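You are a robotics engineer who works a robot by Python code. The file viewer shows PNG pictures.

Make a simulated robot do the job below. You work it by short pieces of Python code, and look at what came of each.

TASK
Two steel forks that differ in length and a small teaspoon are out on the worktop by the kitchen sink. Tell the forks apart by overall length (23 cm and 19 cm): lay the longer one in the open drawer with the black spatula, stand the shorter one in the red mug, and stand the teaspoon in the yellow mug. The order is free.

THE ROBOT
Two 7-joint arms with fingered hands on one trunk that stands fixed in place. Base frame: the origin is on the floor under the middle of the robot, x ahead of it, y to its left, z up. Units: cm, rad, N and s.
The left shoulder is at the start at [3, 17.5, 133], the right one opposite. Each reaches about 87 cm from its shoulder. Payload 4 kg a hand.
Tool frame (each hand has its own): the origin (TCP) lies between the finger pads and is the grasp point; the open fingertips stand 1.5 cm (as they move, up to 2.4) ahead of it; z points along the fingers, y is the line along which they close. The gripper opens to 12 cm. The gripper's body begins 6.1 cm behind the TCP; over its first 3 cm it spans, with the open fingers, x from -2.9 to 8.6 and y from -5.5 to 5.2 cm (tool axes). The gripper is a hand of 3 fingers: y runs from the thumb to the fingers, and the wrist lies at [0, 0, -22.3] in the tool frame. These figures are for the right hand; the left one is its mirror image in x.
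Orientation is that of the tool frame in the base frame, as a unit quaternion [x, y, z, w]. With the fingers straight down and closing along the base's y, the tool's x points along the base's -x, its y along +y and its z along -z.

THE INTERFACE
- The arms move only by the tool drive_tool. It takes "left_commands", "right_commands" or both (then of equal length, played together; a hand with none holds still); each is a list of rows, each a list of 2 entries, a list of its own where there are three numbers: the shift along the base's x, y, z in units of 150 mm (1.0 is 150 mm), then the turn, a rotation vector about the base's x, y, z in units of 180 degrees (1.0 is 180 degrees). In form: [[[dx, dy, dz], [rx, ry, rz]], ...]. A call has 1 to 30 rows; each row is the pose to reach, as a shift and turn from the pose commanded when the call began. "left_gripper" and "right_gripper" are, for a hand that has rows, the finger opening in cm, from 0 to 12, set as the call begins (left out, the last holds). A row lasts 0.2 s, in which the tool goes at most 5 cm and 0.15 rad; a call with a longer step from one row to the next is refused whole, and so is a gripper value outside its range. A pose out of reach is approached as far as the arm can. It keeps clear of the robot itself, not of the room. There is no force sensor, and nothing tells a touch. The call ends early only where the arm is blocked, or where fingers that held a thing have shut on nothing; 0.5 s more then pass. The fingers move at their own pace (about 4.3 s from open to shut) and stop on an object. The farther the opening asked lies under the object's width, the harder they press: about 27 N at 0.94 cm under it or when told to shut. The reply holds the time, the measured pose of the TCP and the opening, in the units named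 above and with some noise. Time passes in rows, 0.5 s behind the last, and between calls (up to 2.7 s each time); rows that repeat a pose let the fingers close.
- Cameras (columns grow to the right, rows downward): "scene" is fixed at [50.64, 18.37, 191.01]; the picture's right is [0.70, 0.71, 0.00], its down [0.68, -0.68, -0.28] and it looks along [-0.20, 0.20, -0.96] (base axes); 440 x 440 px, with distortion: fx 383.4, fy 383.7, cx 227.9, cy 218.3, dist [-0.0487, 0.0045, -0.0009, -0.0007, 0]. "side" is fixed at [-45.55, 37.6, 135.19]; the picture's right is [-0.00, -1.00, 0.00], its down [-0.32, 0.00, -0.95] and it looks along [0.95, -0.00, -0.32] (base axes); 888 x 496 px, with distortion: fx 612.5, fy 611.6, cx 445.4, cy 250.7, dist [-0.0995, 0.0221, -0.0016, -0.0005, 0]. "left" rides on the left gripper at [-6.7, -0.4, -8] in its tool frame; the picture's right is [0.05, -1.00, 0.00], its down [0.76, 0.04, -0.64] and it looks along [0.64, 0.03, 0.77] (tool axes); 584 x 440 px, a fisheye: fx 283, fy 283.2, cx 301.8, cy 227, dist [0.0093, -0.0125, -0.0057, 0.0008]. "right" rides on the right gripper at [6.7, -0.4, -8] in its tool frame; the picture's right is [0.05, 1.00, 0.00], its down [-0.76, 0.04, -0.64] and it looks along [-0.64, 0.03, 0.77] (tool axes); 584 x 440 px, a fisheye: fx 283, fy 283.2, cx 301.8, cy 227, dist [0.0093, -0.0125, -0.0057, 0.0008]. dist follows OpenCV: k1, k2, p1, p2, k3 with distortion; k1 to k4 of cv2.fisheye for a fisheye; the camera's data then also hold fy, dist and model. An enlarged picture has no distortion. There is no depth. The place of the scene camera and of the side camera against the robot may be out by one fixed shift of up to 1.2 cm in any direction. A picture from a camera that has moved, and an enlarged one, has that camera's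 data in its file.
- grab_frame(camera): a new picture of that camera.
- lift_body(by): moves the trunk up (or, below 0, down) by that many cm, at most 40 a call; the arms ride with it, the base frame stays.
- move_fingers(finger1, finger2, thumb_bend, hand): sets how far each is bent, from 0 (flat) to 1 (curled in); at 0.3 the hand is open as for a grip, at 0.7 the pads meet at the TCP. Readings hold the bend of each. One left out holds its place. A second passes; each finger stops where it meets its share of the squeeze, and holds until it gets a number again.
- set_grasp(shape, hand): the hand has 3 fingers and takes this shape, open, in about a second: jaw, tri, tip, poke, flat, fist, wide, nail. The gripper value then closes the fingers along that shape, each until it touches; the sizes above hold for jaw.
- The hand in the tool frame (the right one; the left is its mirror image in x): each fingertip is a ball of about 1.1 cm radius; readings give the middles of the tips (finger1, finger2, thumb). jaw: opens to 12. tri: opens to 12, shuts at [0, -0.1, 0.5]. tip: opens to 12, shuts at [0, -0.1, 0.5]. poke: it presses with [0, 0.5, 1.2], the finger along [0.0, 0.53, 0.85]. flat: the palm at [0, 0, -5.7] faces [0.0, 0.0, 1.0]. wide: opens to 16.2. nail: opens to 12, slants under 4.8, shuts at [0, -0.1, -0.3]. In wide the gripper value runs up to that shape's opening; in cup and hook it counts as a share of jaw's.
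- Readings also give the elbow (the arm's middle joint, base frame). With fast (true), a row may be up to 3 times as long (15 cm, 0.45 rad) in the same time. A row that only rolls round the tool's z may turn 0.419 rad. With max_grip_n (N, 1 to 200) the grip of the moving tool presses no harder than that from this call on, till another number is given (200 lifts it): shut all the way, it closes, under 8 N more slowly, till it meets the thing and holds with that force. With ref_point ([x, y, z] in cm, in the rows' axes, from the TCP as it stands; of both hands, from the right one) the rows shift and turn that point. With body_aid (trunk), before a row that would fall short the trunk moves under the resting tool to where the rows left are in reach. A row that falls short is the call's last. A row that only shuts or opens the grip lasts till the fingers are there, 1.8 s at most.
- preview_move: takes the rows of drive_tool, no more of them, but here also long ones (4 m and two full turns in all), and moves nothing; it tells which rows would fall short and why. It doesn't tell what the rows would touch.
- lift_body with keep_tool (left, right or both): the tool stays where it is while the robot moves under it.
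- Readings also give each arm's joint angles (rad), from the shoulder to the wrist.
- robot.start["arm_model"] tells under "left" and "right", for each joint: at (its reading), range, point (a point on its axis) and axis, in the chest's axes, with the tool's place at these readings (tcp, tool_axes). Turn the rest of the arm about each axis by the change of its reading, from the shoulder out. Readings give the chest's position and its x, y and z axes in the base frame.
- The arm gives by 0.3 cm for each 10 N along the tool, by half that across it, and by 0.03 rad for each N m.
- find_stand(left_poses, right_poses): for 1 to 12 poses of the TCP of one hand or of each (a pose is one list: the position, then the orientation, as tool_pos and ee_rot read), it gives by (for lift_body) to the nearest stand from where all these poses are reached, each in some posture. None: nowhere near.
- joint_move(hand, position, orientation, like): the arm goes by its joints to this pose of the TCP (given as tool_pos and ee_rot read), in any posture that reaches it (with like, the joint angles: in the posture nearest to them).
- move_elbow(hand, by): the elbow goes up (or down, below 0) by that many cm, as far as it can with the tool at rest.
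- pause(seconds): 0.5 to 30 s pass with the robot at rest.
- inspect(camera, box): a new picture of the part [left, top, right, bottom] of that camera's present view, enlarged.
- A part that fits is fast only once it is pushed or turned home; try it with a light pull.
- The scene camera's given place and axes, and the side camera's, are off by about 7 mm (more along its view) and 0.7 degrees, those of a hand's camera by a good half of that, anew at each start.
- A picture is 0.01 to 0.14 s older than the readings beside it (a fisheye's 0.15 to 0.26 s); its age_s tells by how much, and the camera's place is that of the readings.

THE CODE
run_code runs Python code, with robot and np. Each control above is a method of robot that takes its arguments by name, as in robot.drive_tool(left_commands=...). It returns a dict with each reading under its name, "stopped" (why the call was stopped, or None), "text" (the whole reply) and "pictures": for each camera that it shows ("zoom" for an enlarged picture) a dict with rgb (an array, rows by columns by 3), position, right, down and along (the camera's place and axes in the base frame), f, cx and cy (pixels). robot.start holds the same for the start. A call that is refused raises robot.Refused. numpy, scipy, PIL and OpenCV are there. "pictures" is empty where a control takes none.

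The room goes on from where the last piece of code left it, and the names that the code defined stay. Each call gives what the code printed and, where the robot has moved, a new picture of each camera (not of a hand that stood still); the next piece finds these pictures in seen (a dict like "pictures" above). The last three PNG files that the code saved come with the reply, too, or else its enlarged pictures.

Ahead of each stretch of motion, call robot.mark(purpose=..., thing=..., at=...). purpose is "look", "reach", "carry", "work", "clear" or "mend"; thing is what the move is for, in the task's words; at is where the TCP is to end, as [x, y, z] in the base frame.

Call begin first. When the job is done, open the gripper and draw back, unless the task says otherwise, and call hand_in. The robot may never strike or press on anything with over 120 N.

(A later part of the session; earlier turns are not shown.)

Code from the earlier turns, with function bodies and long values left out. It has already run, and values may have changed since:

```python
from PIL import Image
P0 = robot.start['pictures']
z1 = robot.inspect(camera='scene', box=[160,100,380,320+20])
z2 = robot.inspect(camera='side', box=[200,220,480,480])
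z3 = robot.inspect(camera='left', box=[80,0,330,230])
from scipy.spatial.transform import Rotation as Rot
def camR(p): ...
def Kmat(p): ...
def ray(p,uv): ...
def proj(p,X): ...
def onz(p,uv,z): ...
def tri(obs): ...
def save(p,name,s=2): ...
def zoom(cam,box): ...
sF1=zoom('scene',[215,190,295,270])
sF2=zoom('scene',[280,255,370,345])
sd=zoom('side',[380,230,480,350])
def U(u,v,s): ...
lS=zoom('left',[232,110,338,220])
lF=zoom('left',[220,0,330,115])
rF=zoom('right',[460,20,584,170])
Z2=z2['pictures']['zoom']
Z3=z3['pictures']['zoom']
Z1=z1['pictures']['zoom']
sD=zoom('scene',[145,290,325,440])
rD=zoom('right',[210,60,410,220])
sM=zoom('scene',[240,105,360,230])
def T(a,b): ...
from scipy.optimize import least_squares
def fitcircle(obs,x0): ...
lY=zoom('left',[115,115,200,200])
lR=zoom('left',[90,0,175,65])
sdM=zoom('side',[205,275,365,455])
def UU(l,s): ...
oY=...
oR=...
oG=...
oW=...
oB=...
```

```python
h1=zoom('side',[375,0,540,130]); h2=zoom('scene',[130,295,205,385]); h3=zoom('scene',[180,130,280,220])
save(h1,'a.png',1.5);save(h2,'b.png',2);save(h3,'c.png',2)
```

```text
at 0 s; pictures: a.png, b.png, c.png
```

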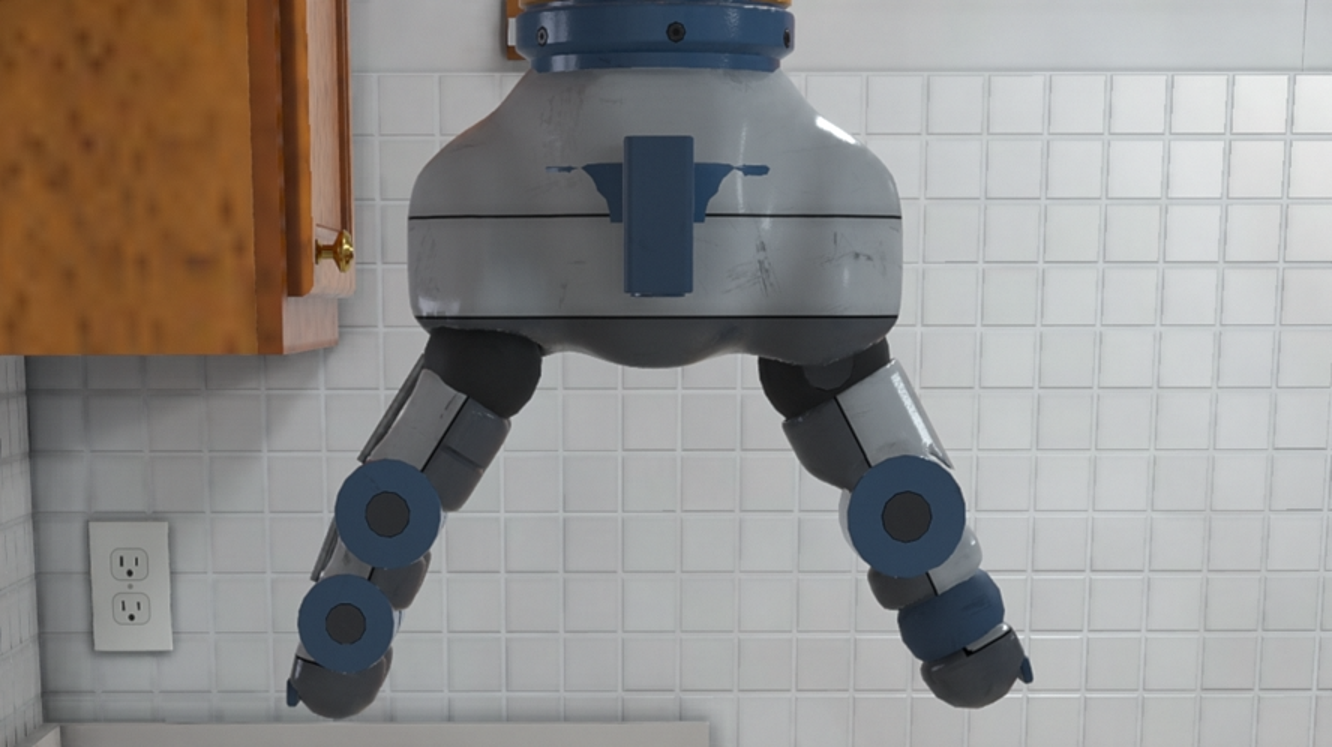

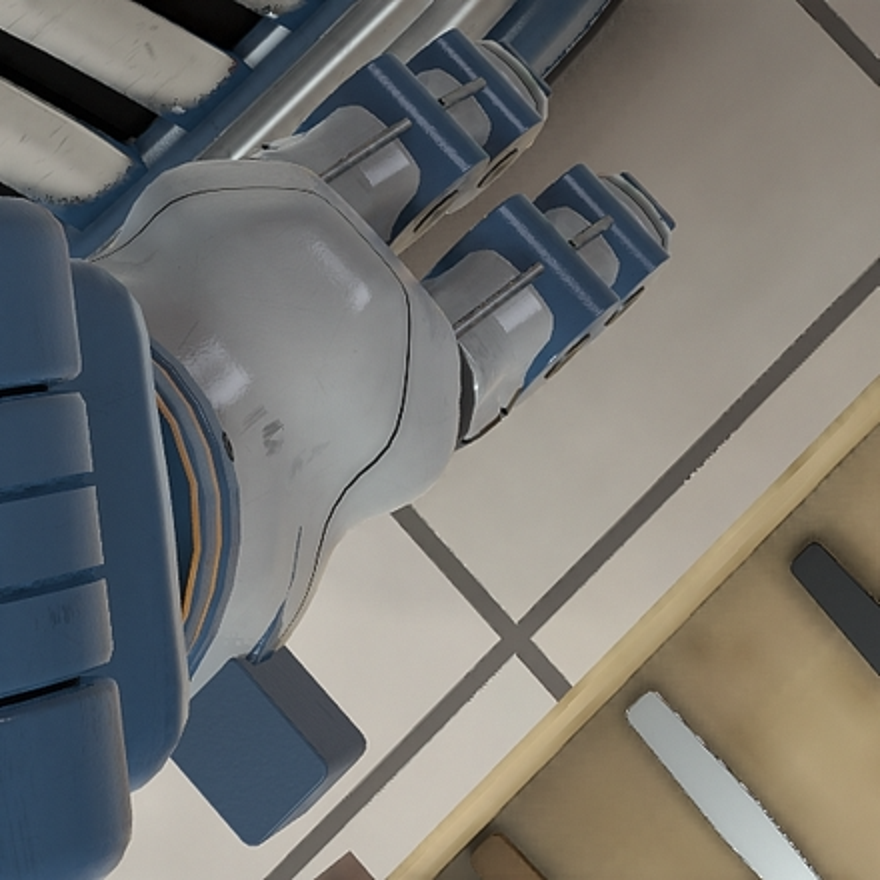

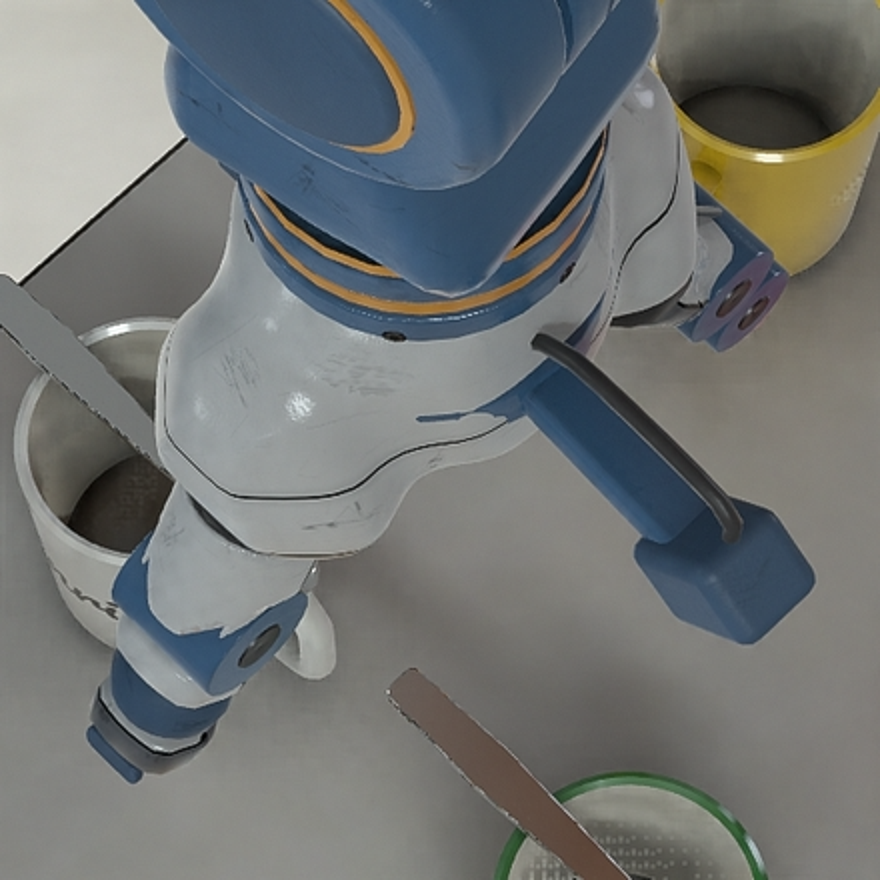

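```python
S=robot.start
def pose(r,h='left'): return np.array(r[h+'_tool_pos'],float),Rot.from_quat(r[h+'_ee_rot'])
def tips(r,h='left'):
    p,R=pose(r,h); return p+R.apply(np.array(r[h+'_fingertips']))
print(tips(S)); print((proj(h1,tips(S))+.5)*1.5-.5)
print((proj(h3,tips(S))+.5)*2-.5); print((proj(h2,tips(S,'right'))+.5)*2-.5)
print('left cam',proj(P0['left'],tips(S)))
print('spoon end',onz(lS,U(456,830,1.5),97.55),'rim',onz(lS,U(445,717,1.5),97.1),'neck',onz(lS,U(417,460,1.5),97.8),'tip',onz(lS,U(398,243,1.5),98.2))
print('spoon w',onz(lS,U(414,725,1.5),97.55),onz(lS,U(480,722,1.5),97.55),onz(lS,U(431,826,1.5),97.55),onz(lS,U(481,824,1.5),97.55))
print('f1 end',onz(lF,U(480,856,1.5),97.55),'rim',onz(lF,U(455,619,1.5),97.1),'w',onz(lF,U(433,690,1.5),97.55),onz(lF,U(496,687,1.5),97.55),onz(lF,U(457,848,1.5),97.55),onz(lF,U(504,846,1.5),97.55))
print('drawer far floor edge',[onz(rD,U(*a,1.7),74.8) for a in [(205,738),(550,752),(780,762)]])
print('drawer far top',[onz(rD,U(*a,1.7),84) for a in [(188,800),(550,817)]])
print('drawer near top inner',[onz(rD,U(*a,1.7),84) for a in [(140,317),(550,341)]])
print('scene: near top inner',[onz(sD,U(*a,2),84) for a in [(82,584),(300,362),(487,168)]])
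print('scene: far floor',[onz(sD,U(*a,2),74.8) for a in [(600,670),(785,472)]],'far top',[onz(sD,U(*a,2),84) for a in [(640,685),(808,492)]])
print('spatula',[onz(sD,U(*a,2),75.6) for a in [(293,392),(540,727),(597,660)]],'scraper',[onz(sD,U(*a,2),75.6) for a in [(421,249),(580,457),(659,541)]])
def Rh(az,th):
    a,t=np.radians([az,th]); z=np.array([np.cos(a)*np.sin(t),np.sin(a)*np.sin(t),-np.cos(t)]); x=np.array([np.cos(a)*np.cos(t),np.sin(a)*np.cos(t),np.sin(t)])
    return Rot.from_matrix(np.stack([x,np.cross(z,x),z],1))
def P7(p,R): return list(map(float,p))+list(map(float,R.as_quat()))
for n,p,R in [('f1',[31.4,40.3,98.2],Rh(180,0)),('red',[48,63,103],Rh(60,70)),('redhi',[46,61,116],Rh(60,75)),('sp',[12.3,40.3,98.2],Rh(180,0)),('yel',[23,65,100.5],Rh(75,70)),('f2',[54.5,40.3,98.2],Rh(180,0)),('dr',[54,15,76.5],Rh(180,0))]:
    print(n,robot.find_stand(left_poses=[P7(p,R)])['text'])
```

```text
[[ 34.85  43.77 127.56]
 [ 31.87  43.71 127.57]
 [ 33.34  29.37 127.74]]
[[325.202 632.79 ]
 [317.917 645.339]
 [956.944 631.089]]
[[756.989 312.878]
 [650.702 220.659]
 [198.831 732.185]]
[[530.555 131.383]
 [651.669 262.958]
 [-60.446 841.861]]
left cam [[128.502 199.034]
 [154.194 250.669]
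 [472.008 215.075]]
spoon end [10.901 40.606 97.55 ] rim [13.782 40.61  97.1  ] neck [20.546 40.504 97.8  ] tip [25.212 40.352 98.2  ]
spoon w [13.908 41.277 97.55 ] [13.907 39.788 97.55 ] [11.051 41.178 97.55 ] [11.044 40.007 97.55 ]
f1 end [28.855 40.488 97.55 ] rim [34.494 40.49  97.1  ] w [33.015 41.216 97.55 ] [32.993 39.581 97.55 ] [29.102 41.1   97.55 ] [29.083 39.792 97.55 ]
drawer far floor edge [array([74.643, -5.609, 74.8  ]), array([74.487, 15.047, 74.8  ]), array([74.428, 29.025, 74.8  ])]
drawer far top [array([72.853, -4.882, 84.   ]), array([72.892, 14.291, 84.   ])]
drawer near top inner [array([49.652, -4.709, 84.   ]), array([49.645, 11.779, 84.   ])]
scene: near top inner [array([49.674, -5.041, 84.   ]), array([49.774, 11.089, 84.   ]), array([49.726, 25.905, 84.   ])]
scene: far floor [array([73.985, 11.033, 74.8  ]), array([74.366, 26.523, 74.8  ])] far top [array([74.124, 12.591, 84.   ]), array([74.047, 26.006, 84.   ])]
spatula [array([50.631,  9.049, 75.6  ]), array([73.45 ,  6.538, 75.6  ]), array([73.345, 11.34 , 75.6  ])] scraper [array([50.192, 20.235, 75.6  ]), array([65.146, 18.524, 75.6  ]), array([71.546, 18.471, 75.6  ])]
f1 by: 0.0
red by: 0.0
redhi by: 0.0
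sp by: 0.0
yel by: 0.0
f2 by: -10.0
dr by: -30.0
at 0 s; pictures: scene, side
```

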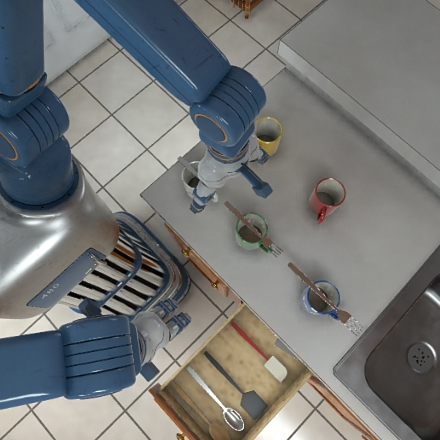

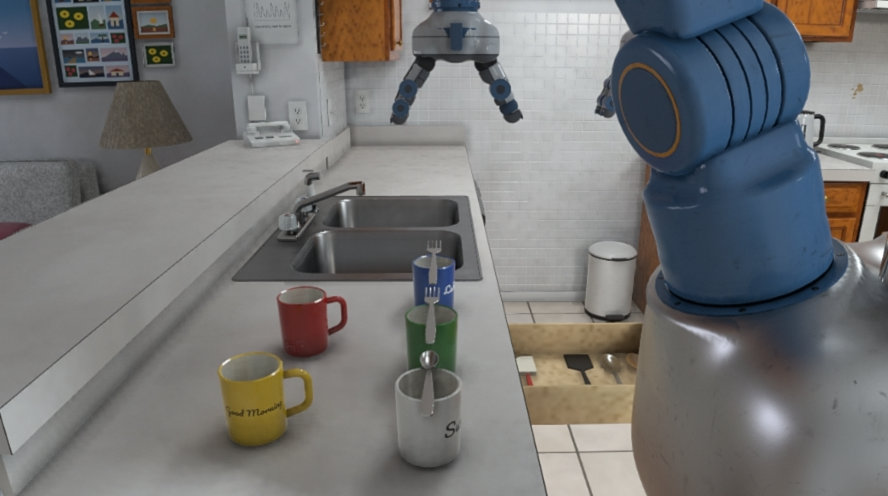

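```python
cmd={'left':(np.array([33.3,36.6,128.06]),Rh(180,0)),'right':(np.array([44.05,7.6,127.95]),Rh(180,0))}
def rows_for(poses,h='left'):
    p0,R0=cmd[h]
    return [[list(map(float,(np.array(p)-p0)/15)),list(map(float,(R*R0.inv()).as_rotvec()/np.pi))] for p,R in poses]
def prev(poses,h='left'): return robot.preview_move(**{h+'_commands':rows_for(poses,h)})['text']
D=Rh(180,0)
print(prev([([31.4,40.3,98.2],D),([31.4,40.3,106],D),([46,61,118],Rh(60,75)),([48,63,103],Rh(60,70)),([42,53,112],Rh(60,70)),([12.3,40.3,105],D),([12.3,40.3,98.2],D),([12.3,40.3,105],D),([22,63,113],Rh(75,75)),([23,65,100.5],Rh(75,70))]))
print(prev([([54.5,40.3,110],D),([54.5,40.3,98.2],D)]))
print(prev([([54.5,40.3,102],D),([54.5,28,100],D),([54,15,92],D),([54,15,85],D),([54,15,76.5],D)]))
```

```text
every row is in reach
left fingertips at the last pose, as now bent (base frame): [[29.9, 63.1, 99.0], [30.1, 64.1, 101.8], [16.1, 67.1, 100.5]]
every row is in reach
left fingertips at the last pose, as now bent (base frame): [[56.0, 47.4, 97.8], [53.0, 47.4, 97.8], [54.5, 33.1, 98.0]]
every row is in reach
left fingertips at the last pose, as now bent (base frame): [[55.5, 22.1, 76.1], [52.5, 22.1, 76.1], [54.0, 7.8, 76.3]]
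at 0 s; pictures: scene, side
```

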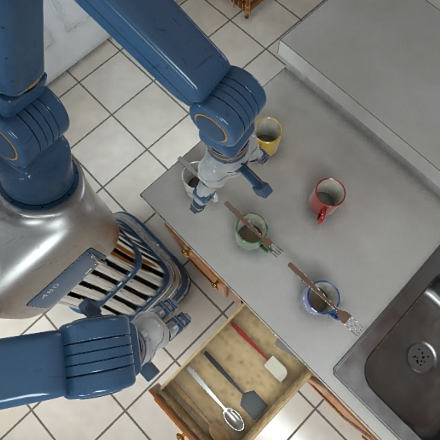

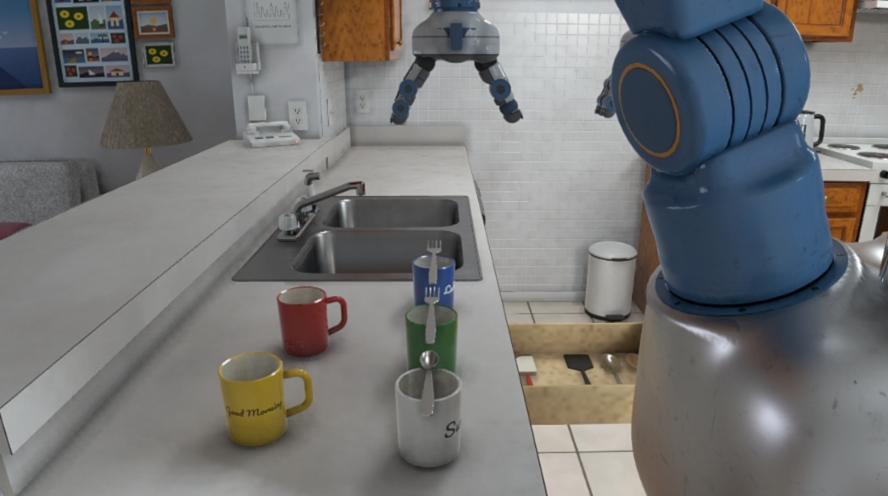

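```python
from scipy.spatial.transform import Slerp
def sm(t): t=np.clip(t,0,1); return t*t*(3-2*t)
def ease(t,a=0.25):
    v=1/(1-a)
    return v*t*t/(2*a) if t<a else (1-v*(1-t)**2/(2*a) if t>1-a else v*(t-a/2))
def bez(P,s):
    P=[np.array(p,float) for p in P]
    while len(P)>1: P=[(1-s)*a+s*b for a,b in zip(P[:-1],P[1:])]
    return P[0]
def path(ctrl,R1,n,h='left',rwin=(0,1),start=None):
    p0,R0=start or cmd[h]; rv=(R1*R0.inv()).as_rotvec(); out=[]
    for i in range(1,n+1):
        t=i/n; s=ease(t); r=ease(float(np.clip((t-rwin[0])/(rwin[1]-rwin[0]),0,1)))
        out.append((bez([p0]+list(ctrl),s),Rot.from_rotvec(rv*r)*R0))
    return out
def steps(poses,h='left'):
    q=[cmd[h]]+poses
    return max(np.linalg.norm(b[0]-a[0]) for a,b in zip(q[:-1],q[1:])),max((b[1]*a[1].inv()).magnitude() for a,b in zip(q[:-1],q[1:]))
def show(r,h='left'):
    print('stopped:',r['stopped'],'t',r['time'])
    for k in ('_tool_pos','_ee_rot','_gripper_width','_bend','_fingertips','_joint angles','_elbow'): print(' ',h+k,r[h+k])
    print('  chest',r['chest position']); print('  tips',tips(r,h).round(2).tolist())
def go(poses,grip=None,h='left',**kw):
    global last
    a={h+'_commands':rows_for(poses,h)}
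    if grip is not None: a[h+'_gripper']=grip
    r=robot.drive_tool(**a,**kw); cmd[h]=(np.array(poses[-1][0],float),poses[-1][1]); last=r; show(r,h); return r
robot.mark(purpose='reach',thing='shorter fork',at=[31.4,40.3,98.3])
ps=path([[31.4,40.3,115],[31.4,40.3,102.5]],D,14); print(steps(ps))
r=go(ps,3.6)
print(r['text'])
a1=zoom('side',[385,235,480,365]); a2=zoom('left',[200,40,400,280])
save(a1,'a.png',1.5);save(a2,'b.png',1.5)
```

```text
(np.float64(2.528236555857313), 0.0)
stopped: None t 3.2
  left_tool_pos [31.47, 40.37, 102.48]
  left_ee_rot [0.0, 1.0, 0.0, 0.0]
  left_gripper_width 3.62
  left_bend [0.58, 0.58, 0.58]
  left_fingertips [[-1.47, 2.78, 0.55], [1.5, 2.81, 0.44], [0.02, -3.07, 0.3]]
  left_joint angles [0.468, 0.579, -0.283, 2.129, -0.476, 0.251, 1.332]
  left_elbow [21.34, 35.92, 153.8]
  chest [-0.01, 0.0, 132.93]
  tips [[32.94, 43.15, 101.93], [29.97, 43.18, 102.04], [31.45, 37.3, 102.18]]
time: 3.2
left_tool_pos: [31.47, 40.37, 102.48]
left_ee_rot: [0.0, 1.0, 0.0, 0.0]
left_gripper_width: 3.62
left_shape: jaw
left_bend: [0.58, 0.58, 0.58]
left_fingertips: [[-1.47, 2.78, 0.55], [1.5, 2.81, 0.44], [0.02, -3.07, 0.3]]
left_joint angles: [0.468, 0.579, -0.283, 2.129, -0.476, 0.251, 1.332]
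left_elbow: [21.34, 35.92, 153.8]
right_tool_pos: [44.15, 7.59, 127.93]
right_ee_rot: [-0.001, 1.0, 0.0, 0.0]
right_gripper_width: 11.97
right_shape: jaw
right_bend: [0.3, 0.3, 0.3]
right_fingertips: [[1.5, 7.03, 0.55], [-1.51, 7.01, 0.48], [0.02, -7.17, 0.32]]
right_joint angles: [-0.344, 0.73, 0.419, 1.534, -0.578, 1.23, -0.593]
right_elbow: [25.76, -16.02, 157.68]
left joints allow a turn about the tool's z of: [5.061, -3.142]
trunk travel left (down, up): [-39.2, 14.8]
chest position: [-0.01, 0.0, 132.93]
chest axes: [[1.0, 0.0, -0.0004], [0.0, 1.0, 0.0], [0.0004, 0.0, 1.0]]
at 3 s; pictures: scene, left, side, a.png, b.png
```

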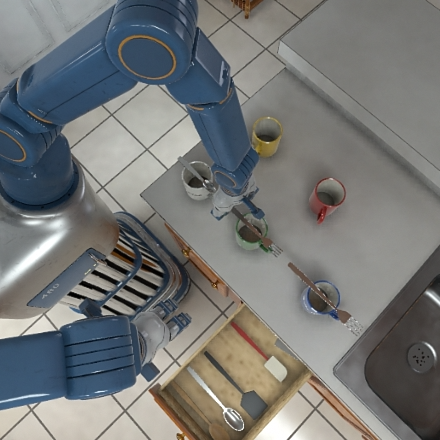

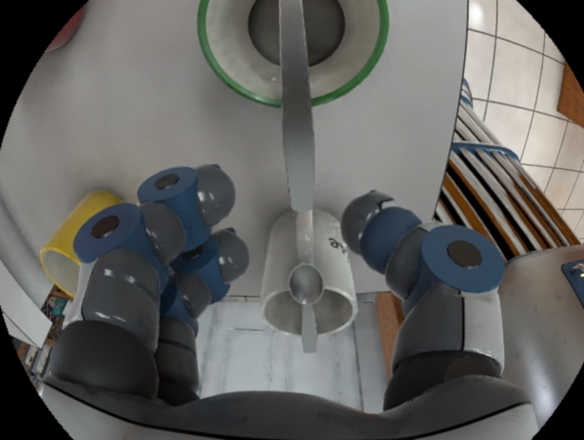

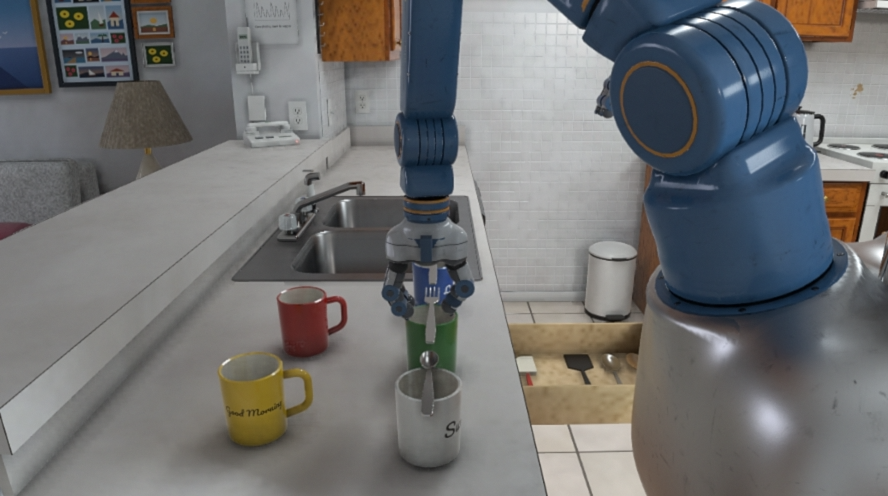

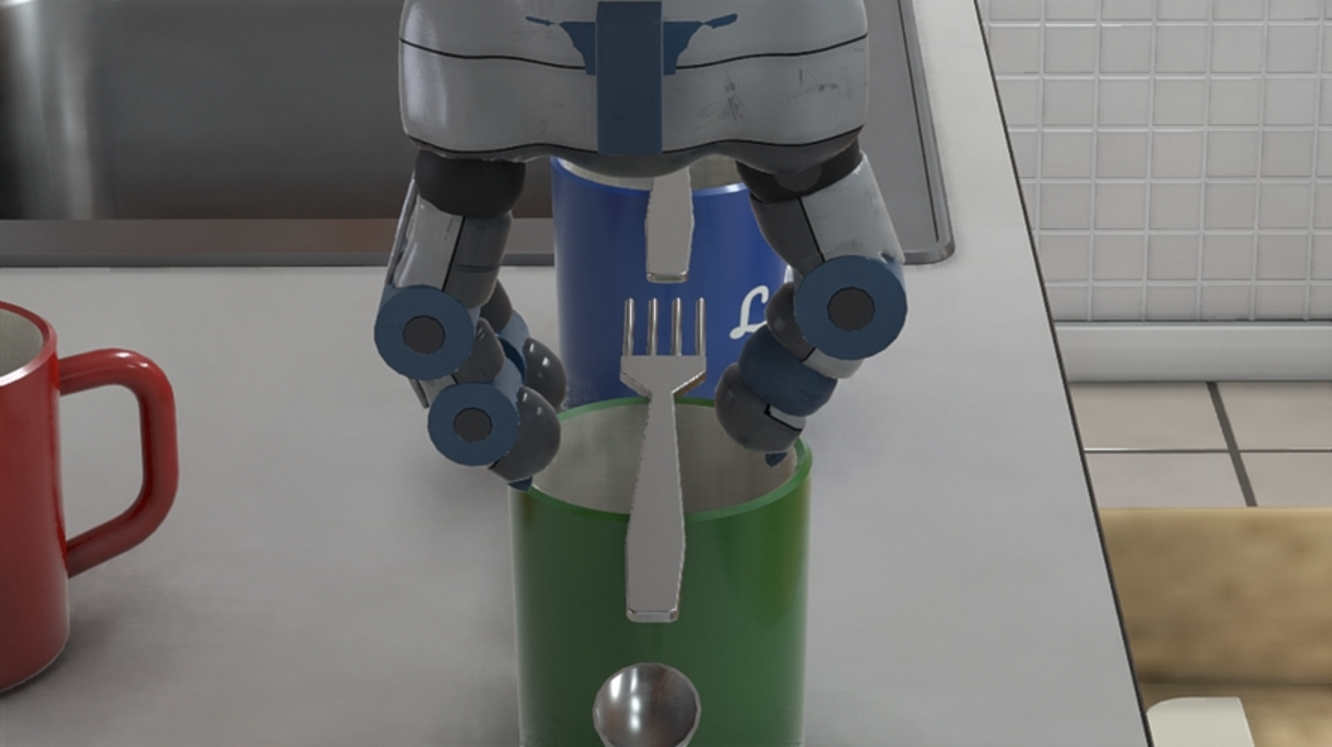

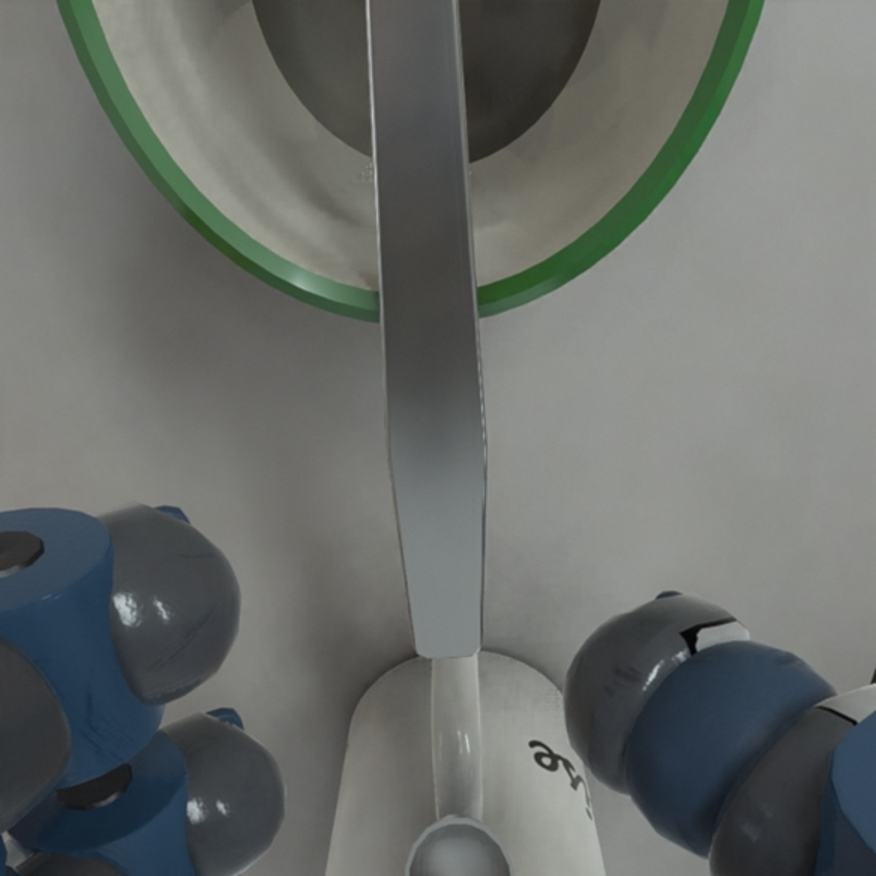

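```python
from PIL import ImageDraw
def sph(p,c,rad,n=48):
    o=np.array(p['position']);d=c-o;L=np.linalg.norm(d);d=d/L
    u=np.cross(d,[0.3,0.5,0.81]);u/=np.linalg.norm(u);v=np.cross(d,u);t=np.linspace(0,2*np.pi,n)
    rr=rad*np.sqrt(1-rad**2/L**2);cc=o+d*(L-rad**2/L)
    return cc+rr*(np.outer(np.cos(t),u)+np.outer(np.sin(t),v))
def circ(c,rad,n=48):
    t=np.linspace(0,2*np.pi,n); return np.array(c)+rad*np.stack([np.cos(t),np.sin(t),0*t],1)
def over(p,curves,name,s=1.5):
    im=Image.fromarray(p['rgb']); im=im.resize((int(im.width*s),int(im.height*s)),Image.BICUBIC); d=ImageDraw.Draw(im)
    for c in curves:
        uv=(proj(p,c)+.5)*s-.5
        if len(uv)==1: d.ellipse([uv[0,0]-3,uv[0,1]-3,uv[0,0]+3,uv[0,1]+3],outline=(255,0,255))
        else: d.line([tuple(x) for x in uv],fill=(255,255,0),width=1)
    im.save(name)
r1=r; tp=tips(r1)
a3=zoom('left',[170,140,430,310]); a4=zoom('scene',[170,145,260,235])
over(a3,[sph(a3,c,1.1) for c in tp]+[c for c in tp],'a.png',2)
over(a1,[sph(a1,c,1.1) for c in tp]+[c for c in tp],'b.png')
over(a4,[sph(a4,c,1.1) for c in tp]+[c for c in tp],'c.png',2)
print(tri([(lF,U(480,856,1.5)),(a2,U(447,657,1.5))]),tri([(lF,U(455,619,1.5)),(a2,U(431,324,1.5))]))
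print(tri([(lF,U(433,690,1.5)),(a2,U(388,447,1.5))]))
print(fitcircle([oG[0],(a2,UU([(57,2),(110,130),(200,245),(300,305),(378,323),(480,319),(600,262),(700,150),(764,2)],1.5))],[38,40,97,4]))
print(a2['position'],a3['position'],lF['position'],lS['position'])
```

```text
(array([29.078, 40.527, 98.399]), array([0.133, 0.133])) (array([34.553, 40.498, 97.831]), array([0.097, 0.097]))
(array([33.27 , 41.141, 99.041]), array([0.117, 0.117]))
(array([38.562, 40.443, 97.984,  4.054]), np.float64(0.17273035946716142))
[ 38.2   40.17 110.62] [ 38.2   40.17 110.62] [ 40.14  36.26 136.16] [ 40.14  36.26 136.16]
at 3 s; pictures: a.png, b.png, c.png
```

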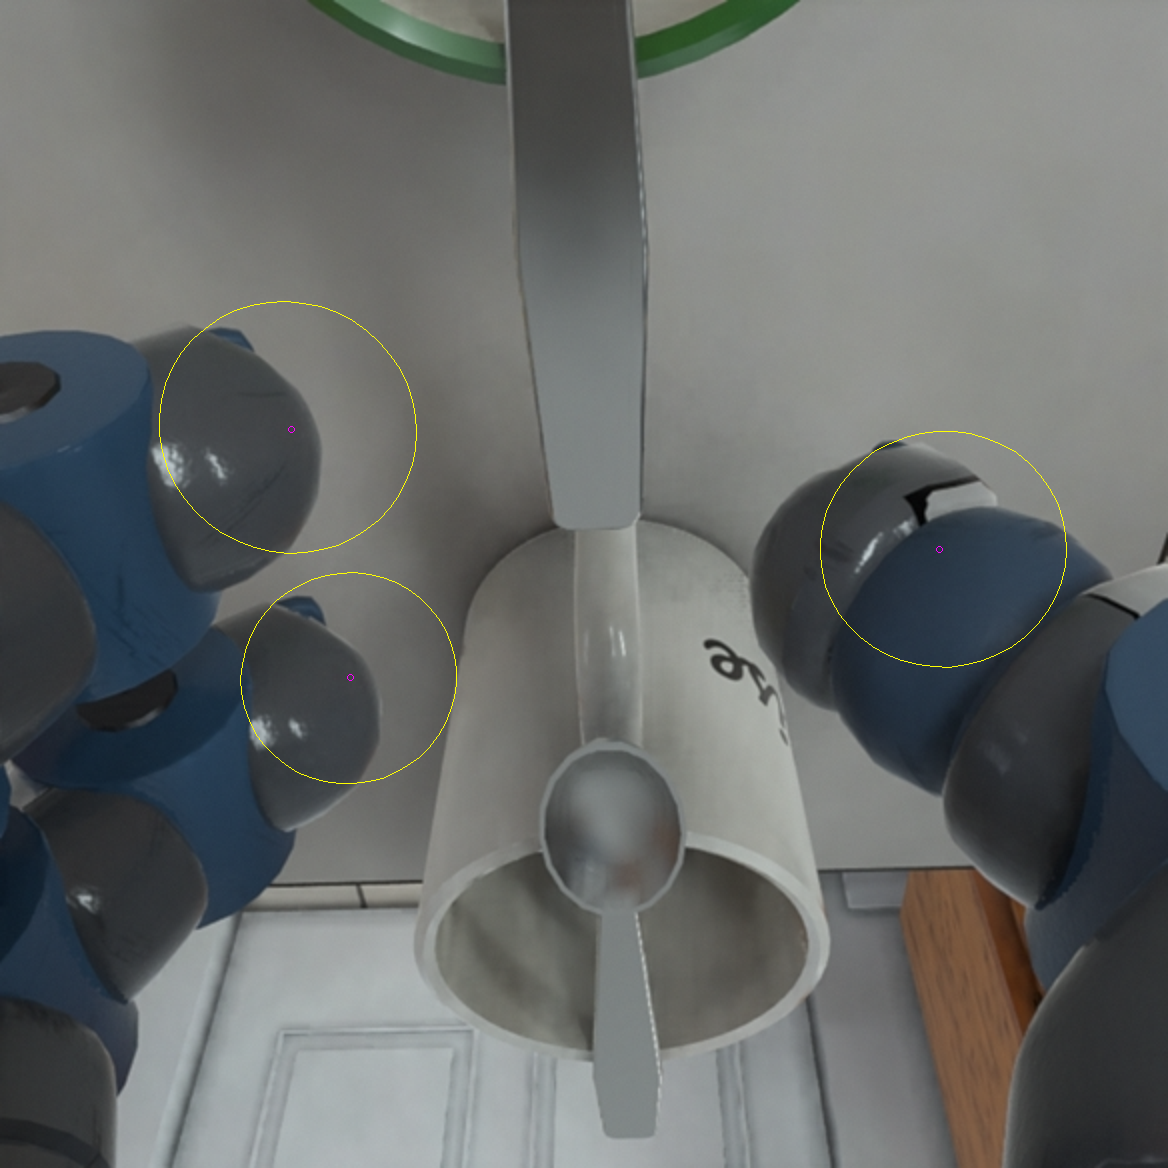

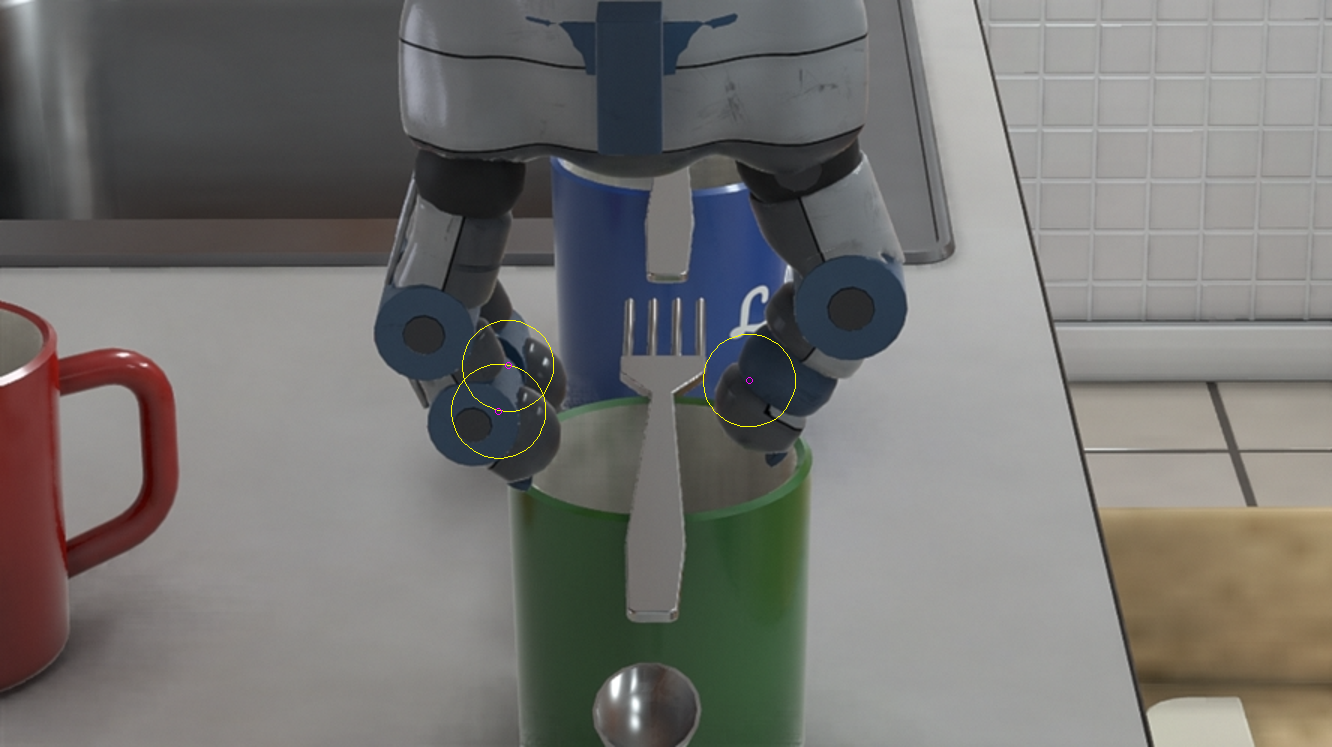

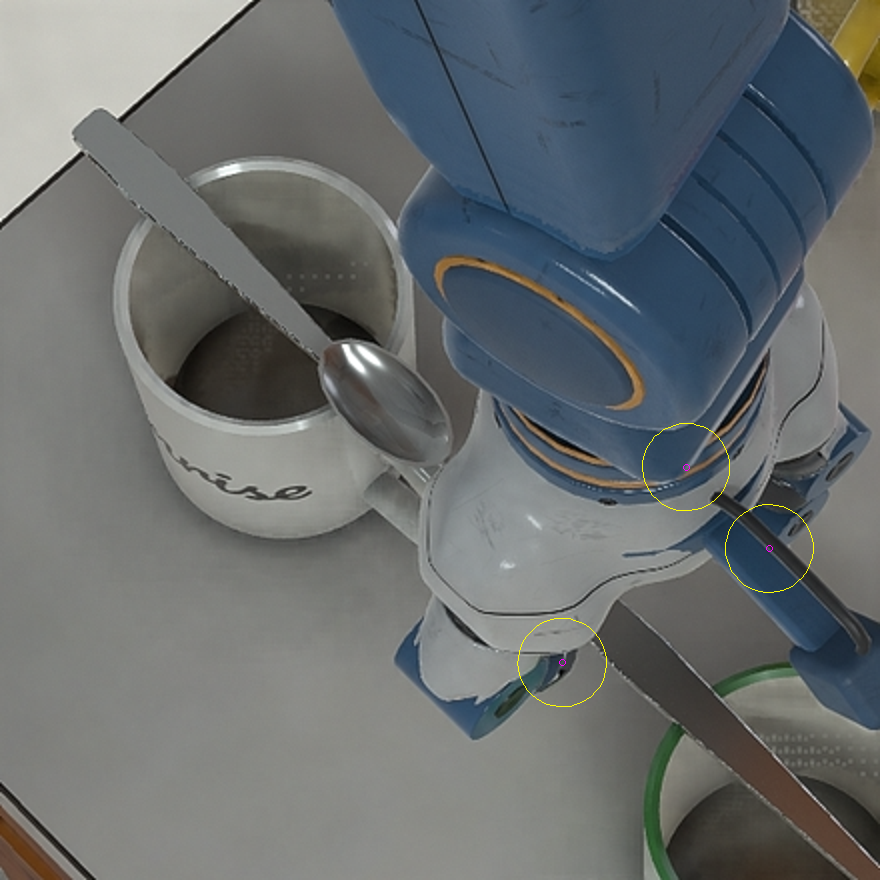

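```python
for nm,l in dict(scene=[sF1,sF2,sD,sM,Z1,a4,h2,h3,P0['scene']],side=[sd,Z2,sdM,h1,a1,P0['side']],left=[lS,lF,lY,lR,Z3,a2,a3,P0['left']],right=[rF,rD,P0['right']]).items():
    for p in l: p['cam']=nm
CAMS=['scene','side','left','right']; corr={c:np.zeros(6) for c in CAMS}
def C(p,cr=None):
    c=(cr or corr)[p['cam']]; R=camR(p); q=dict(p)
    q['position']=np.array(p['position'])+R.T@c[:3]
    R2=Rot.from_rotvec(c[3:]).as_matrix()@R; q['right'],q['down'],q['along']=R2
    return q
def zoom(cam,box):
    p=robot.inspect(camera=cam,box=[int(b) for b in box])['pictures']['zoom']; p['cam']=cam; return p
pts={'f1h':[(sF1,U(115,135,2)),(sd,U(666,694,1.5)),(lF,U(480,855,1.5)),(rF,U(508,444,1.5)),(a2,U(447,657,1.5))],
'f1t':[(sF1,U(714,708,2)),(sd,U(680,355,1.5)),(Z3,(503.5,224)),(rF,U(299,802,1.5))],
'f2h':[(sF2,U(86,82,2)),(sd,U(683,329,1.5)),(Z3,(497,169)),(rF,U(271,837,1.5))],
'f2t':[(sF2,U(789,754,2)),(sd,U(694,65,1.5))],
'sph':[(lS,U(456,831,1.5)),(sdM,U(1249,566,1.5)),(a4,U(87,121,2)),(a3,U(629,1137,2))],
'spt':[(lS,U(398,243,1.5)),(sdM,U(1259,305,1.5)),(a3,U(612,740,2)),(a4,U(443,458,2)),(rF,U(590,327,1.5))]}
for i,(a,b) in enumerate([((482,600),(454,633)),((529,582),(498,653)),((465,651),(405,649)),((580,457),(624,619)),((622,410),(691,621)),((659,541),(611,722)),((20,582),(76,267)),((82,584),(140,317)),((630,358),(738,592))]):
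    pts['d%d'%i]=[(sD,U(*a,2)),(rD,U(*b,1.7))]
t0=tips(S)
anch=[(a3,U(195,460,2),tp[0]),(a3,U(278,716,2),tp[1]),(a3,U(872,585,2),tp[2]),(a1,U(514,435,1.5),tp[1]),(a1,U(761,404,1.5),tp[2]),(h1,U(343,668,1.5),t0[1]),(h1,U(968,660,1.5),t0[2])]
circs={'G':oG+[(a2,UU([(57,2),(110,130),(200,245),(300,305),(378,323),(480,319),(600,262),(700,150),(764,2)],1.5))],
'W':oW+[(a3,UU([(415,940),(470,868),(540,841),(700,833),(790,868),(830,935),(780,1015),(680,1054),(560,1057),(460,1015)],2)),(a4,UU([(113,295),(260,155),(360,195),(265,435),(165,395),(135,220)],2))],'B':oB,'Y':oY,'R':oR}
c0={'G':[38.3,40],'W':[18,40],'B':[62,40],'Y':[22,63],'R':[46,61.4]}
def BA():
    names=list(pts); cn=list(circs)
    x0=np.concatenate([np.zeros(24)]+[tri(pts[n])[0] for n in names]+[c0[n] for n in cn]+[[97.5,4.05]])
    def unpack(x):
        cr={c:x[6*i:6*i+6] for i,c in enumerate(CAMS)}; X={n:x[24+3*i:27+3*i] for i,n in enumerate(names)}; k=24+3*len(names)
        return cr,X,{n:x[k+2*i:k+2*i+2] for i,n in enumerate(cn)},x[-2],x[-1]
    def res(x):
        cr,X,M,zr,rad=unpack(x); r=[]
        for c in CAMS:
            sp,sr=(0.8,0.009) if c in('scene','side') else (0.35,0.005)
            r+=list(cr[c][:3]/sp)+list(cr[c][3:]/sr)
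        def e(p,uv,P,s):
            o,d=ray(C(p,cr),uv); return list(np.cross(d,P-o)/s)
        for n in names:
            for p,uv in pts[n]: r+=e(p,uv,X[n],0.08)
        for p,uv,P in anch: r+=e(p,uv,P,0.08)
        for n in cn:
            for p,l in circs[n]:
                q=C(p,cr)
                for uv in l:
                    P=onz(q,uv,zr); r.append((np.hypot(*(P[:2]-M[n]))-rad)/0.15)
        r+=[(np.linalg.norm(X['f1h']-X['f1t'])-19)/0.15,(np.linalg.norm(X['f2h']-X['f2t'])-23)/0.15]
        return np.array(r)
    s=least_squares(res,x0,loss='soft_l1',x_scale='jac'); cr,X,M,zr,rad=unpack(s.x)
    print('rms',np.sqrt(np.mean(s.fun**2)),np.abs(s.fun).max()); return cr,X,M,zr,rad
corr,X,M,zr,rad=BA()
for c in CAMS: print(c,corr[c][:3],np.degrees(corr[c][3:]))
for n in X: print(n,X[n])
print(M,zr,rad)
q=C(a1); 
for uv in [(652,610),(652,622)]:
    o,d=ray(q,U(*uv,1.5)); print(o+d*(X['f1h'][0]-o[0])/d[0])
```

```text
rms 0.46027799851109663 2.496433030663725
scene [0.526 0.123 0.14 ] [ 0.245 -0.109  0.016]
side [-0.719 -0.27  -0.357] [-0.214 -0.272 -0.107]
left [ 0.72  -0.36   0.504] [-0.005  0.184  0.612]
right [-0.125 -0.166  0.05 ] [-0.211 -0.016  0.015]
f1h [29.053 39.956 97.865]
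f1t [48.063 39.886 98.315]
f2h [51.17  39.899 97.803]
f2t [74.209 39.844 98.225]
sph [11.489 40.002 97.883]
spt [25.421 39.929 98.406]
d0 [67.889  8.778 72.24 ]
d1 [69.232 11.447 71.809]
d2 [69.173  6.014 71.969]
d3 [66.553 18.596 72.033]
d4 [66.467 22.413 72.094]
d5 [72.998 18.614 72.659]
d6 [48.096 -7.646 81.968]
d7 [50.541 -5.999 78.827]
d8 [64.84  24.964 71.431]
{'G': array([38.501, 39.935]), 'W': array([18.412, 39.966]), 'B': array([62.64, 39.86]), 'Y': array([22.398, 62.675]), 'R': array([46.208, 61.184])} 97.57872408870035 4.023511279318279
[29.053 39.96  97.925]
[29.053 39.962 97.611]
at 3 s; pictures: none, as the robot has not moved
```

```python
G=Rot.from_rotvec([np.radians(5),0,0])*D
robot.mark(purpose='reach',thing='shorter fork',at=[31.35,40.0,98.25])
r=go(path([[31.35,40.0,98.25]],G,5),2.8)
tp2=tips(r)
b1=zoom('side',[385,270,480,365]); b2=zoom('left',[170,90,430,310])
over(C(b1),[sph(C(b1),c,1.1) for c in tp2]+[c for c in tp2]+[X['f1h']],'a.png')
over(C(b2),[sph(C(b2),c,1.1) for c in tp2]+[c for c in tp2]+[X['f1h'],circ([*M['G'],zr],rad)],'b.png')
```

```text
stopped: None t 4.8
  left_tool_pos [31.44, 40.02, 98.3]
  left_ee_rot [-0.001, 0.999, 0.044, 0.001]
  left_gripper_width 2.84
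  left_bend [0.61, 0.61, 0.6]
  left_fingertips [[-1.55, 2.38, 0.52], [1.53, 2.4, 0.54], [-0.02, -2.54, 0.29]]
  left_joint angles [0.284, 0.759, -0.489, 2.136, -0.487, 0.054, 1.445]
  left_elbow [27.0, 33.19, 150.63]
  chest [-0.02, 0.0, 132.93]
  tips [[32.99, 42.44, 97.99], [29.91, 42.46, 97.97], [31.47, 37.52, 97.79]]
at 5 s; pictures: scene, left, side, a.png, b.png
```

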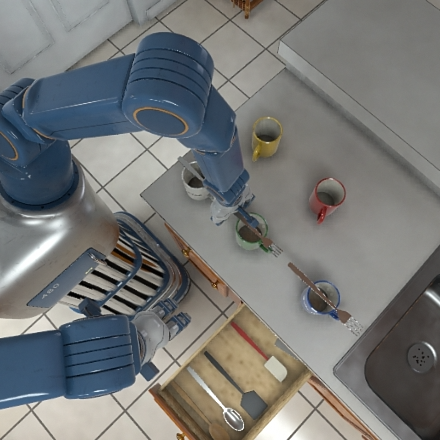

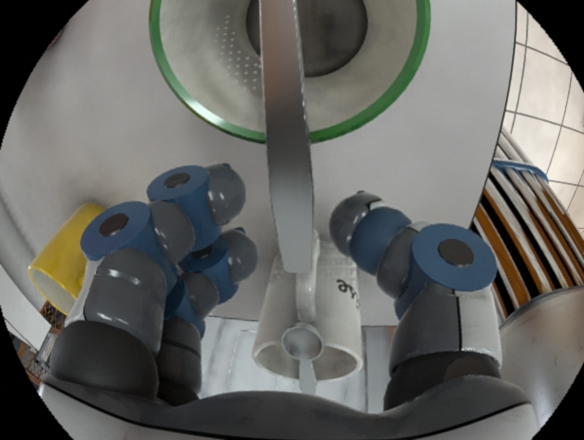

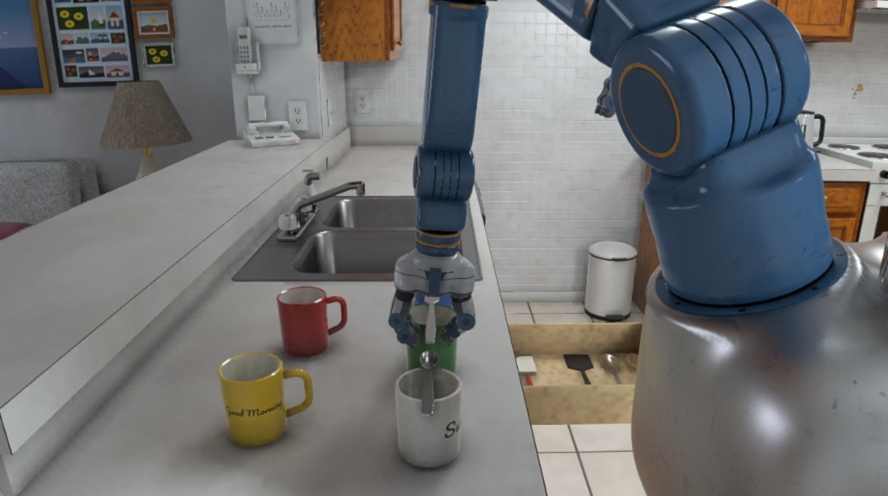

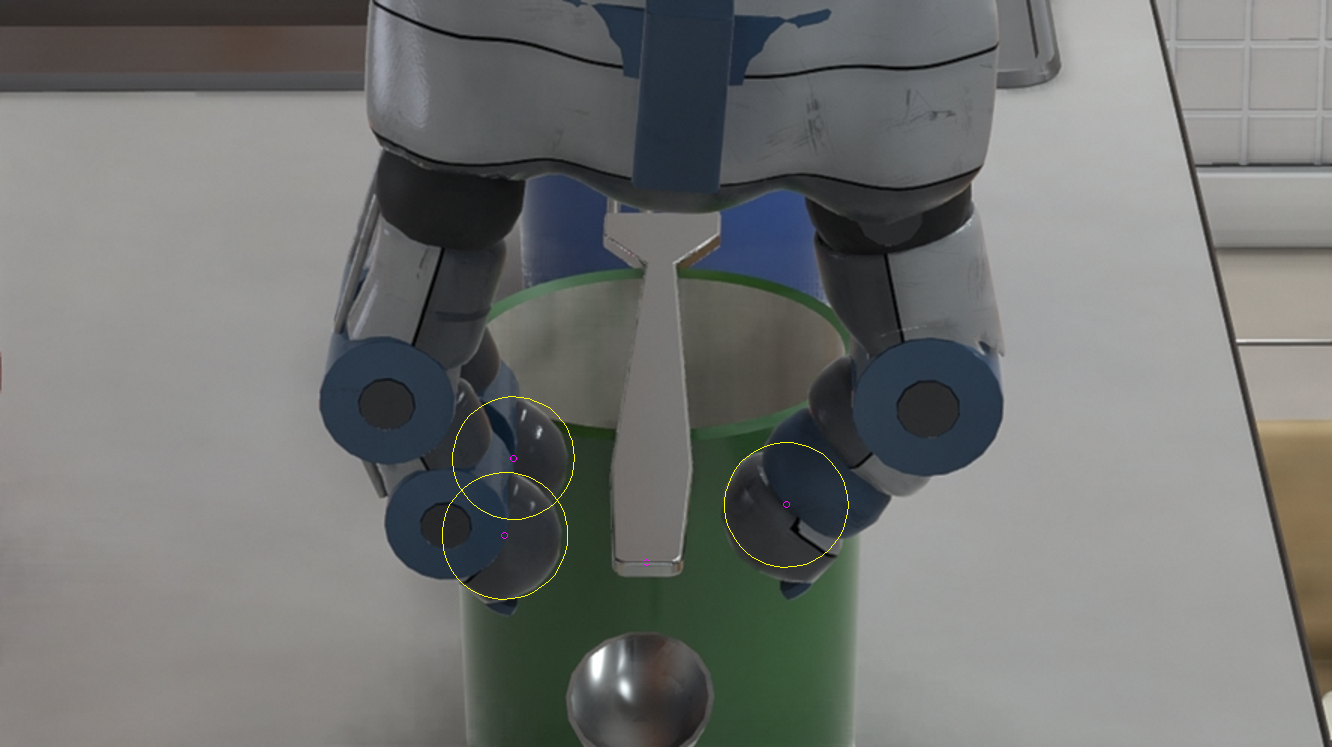

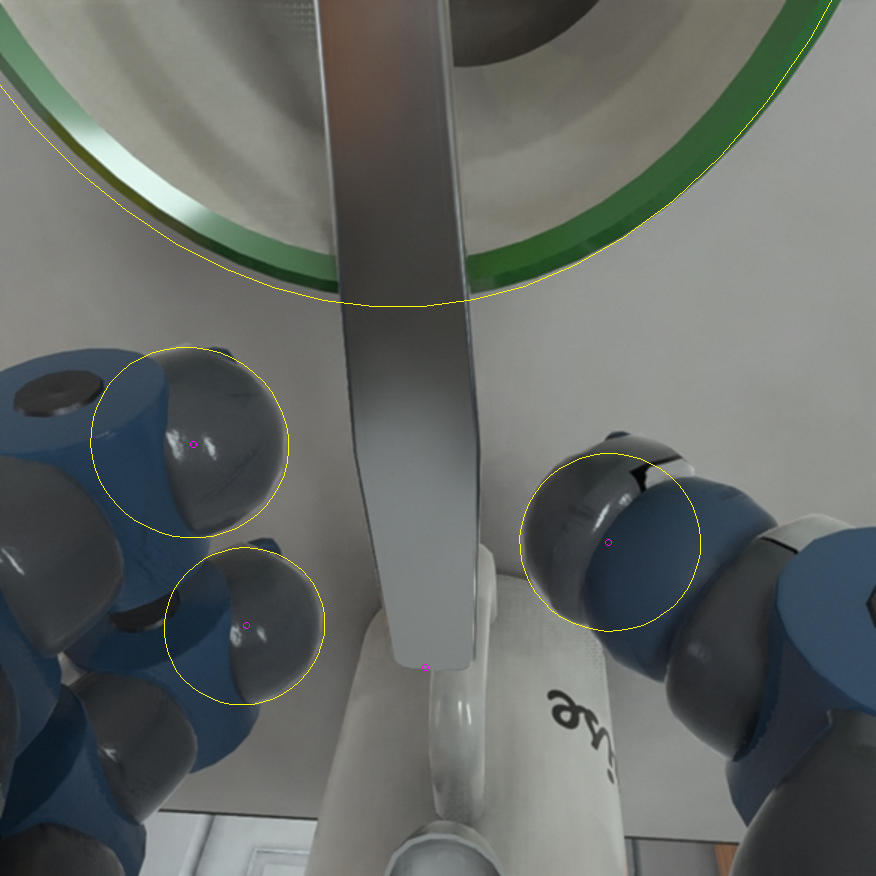

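```python
p=np.array([31.35,40.0,98.13])
r=go([(p,G)]*4,0,max_grip_n=10)
rg1=r; tp2=tips(r)
b3=zoom('side',[385,270,480,365]); b4=zoom('left',[170,90,430,310])
over(C(b3),[c for c in tp2]+[X['f1h']],'a.png')
over(C(b4),[c for c in tp2]+[X['f1h']],'b.png')
```

```text
stopped: None t 6.1
  left_tool_pos [31.42, 40.01, 98.34]
  left_ee_rot [-0.001, 0.999, 0.044, 0.001]
  left_gripper_width 0.77
  left_bend [0.67, 0.66, 0.66]
  left_fingertips [[-1.47, 1.43, 0.59], [1.48, 1.28, 0.72], [-0.03, -1.74, 0.34]]
  left_joint angles [0.284, 0.763, -0.487, 2.133, -0.487, 0.052, 1.445]
  left_elbow [26.62, 33.18, 150.39]
  chest [-0.01, 0.01, 132.93]
  tips [[32.89, 41.49, 97.88], [29.94, 41.35, 97.73], [31.45, 38.31, 97.85]]
at 6 s; pictures: scene, left, side, a.png, b.png
```

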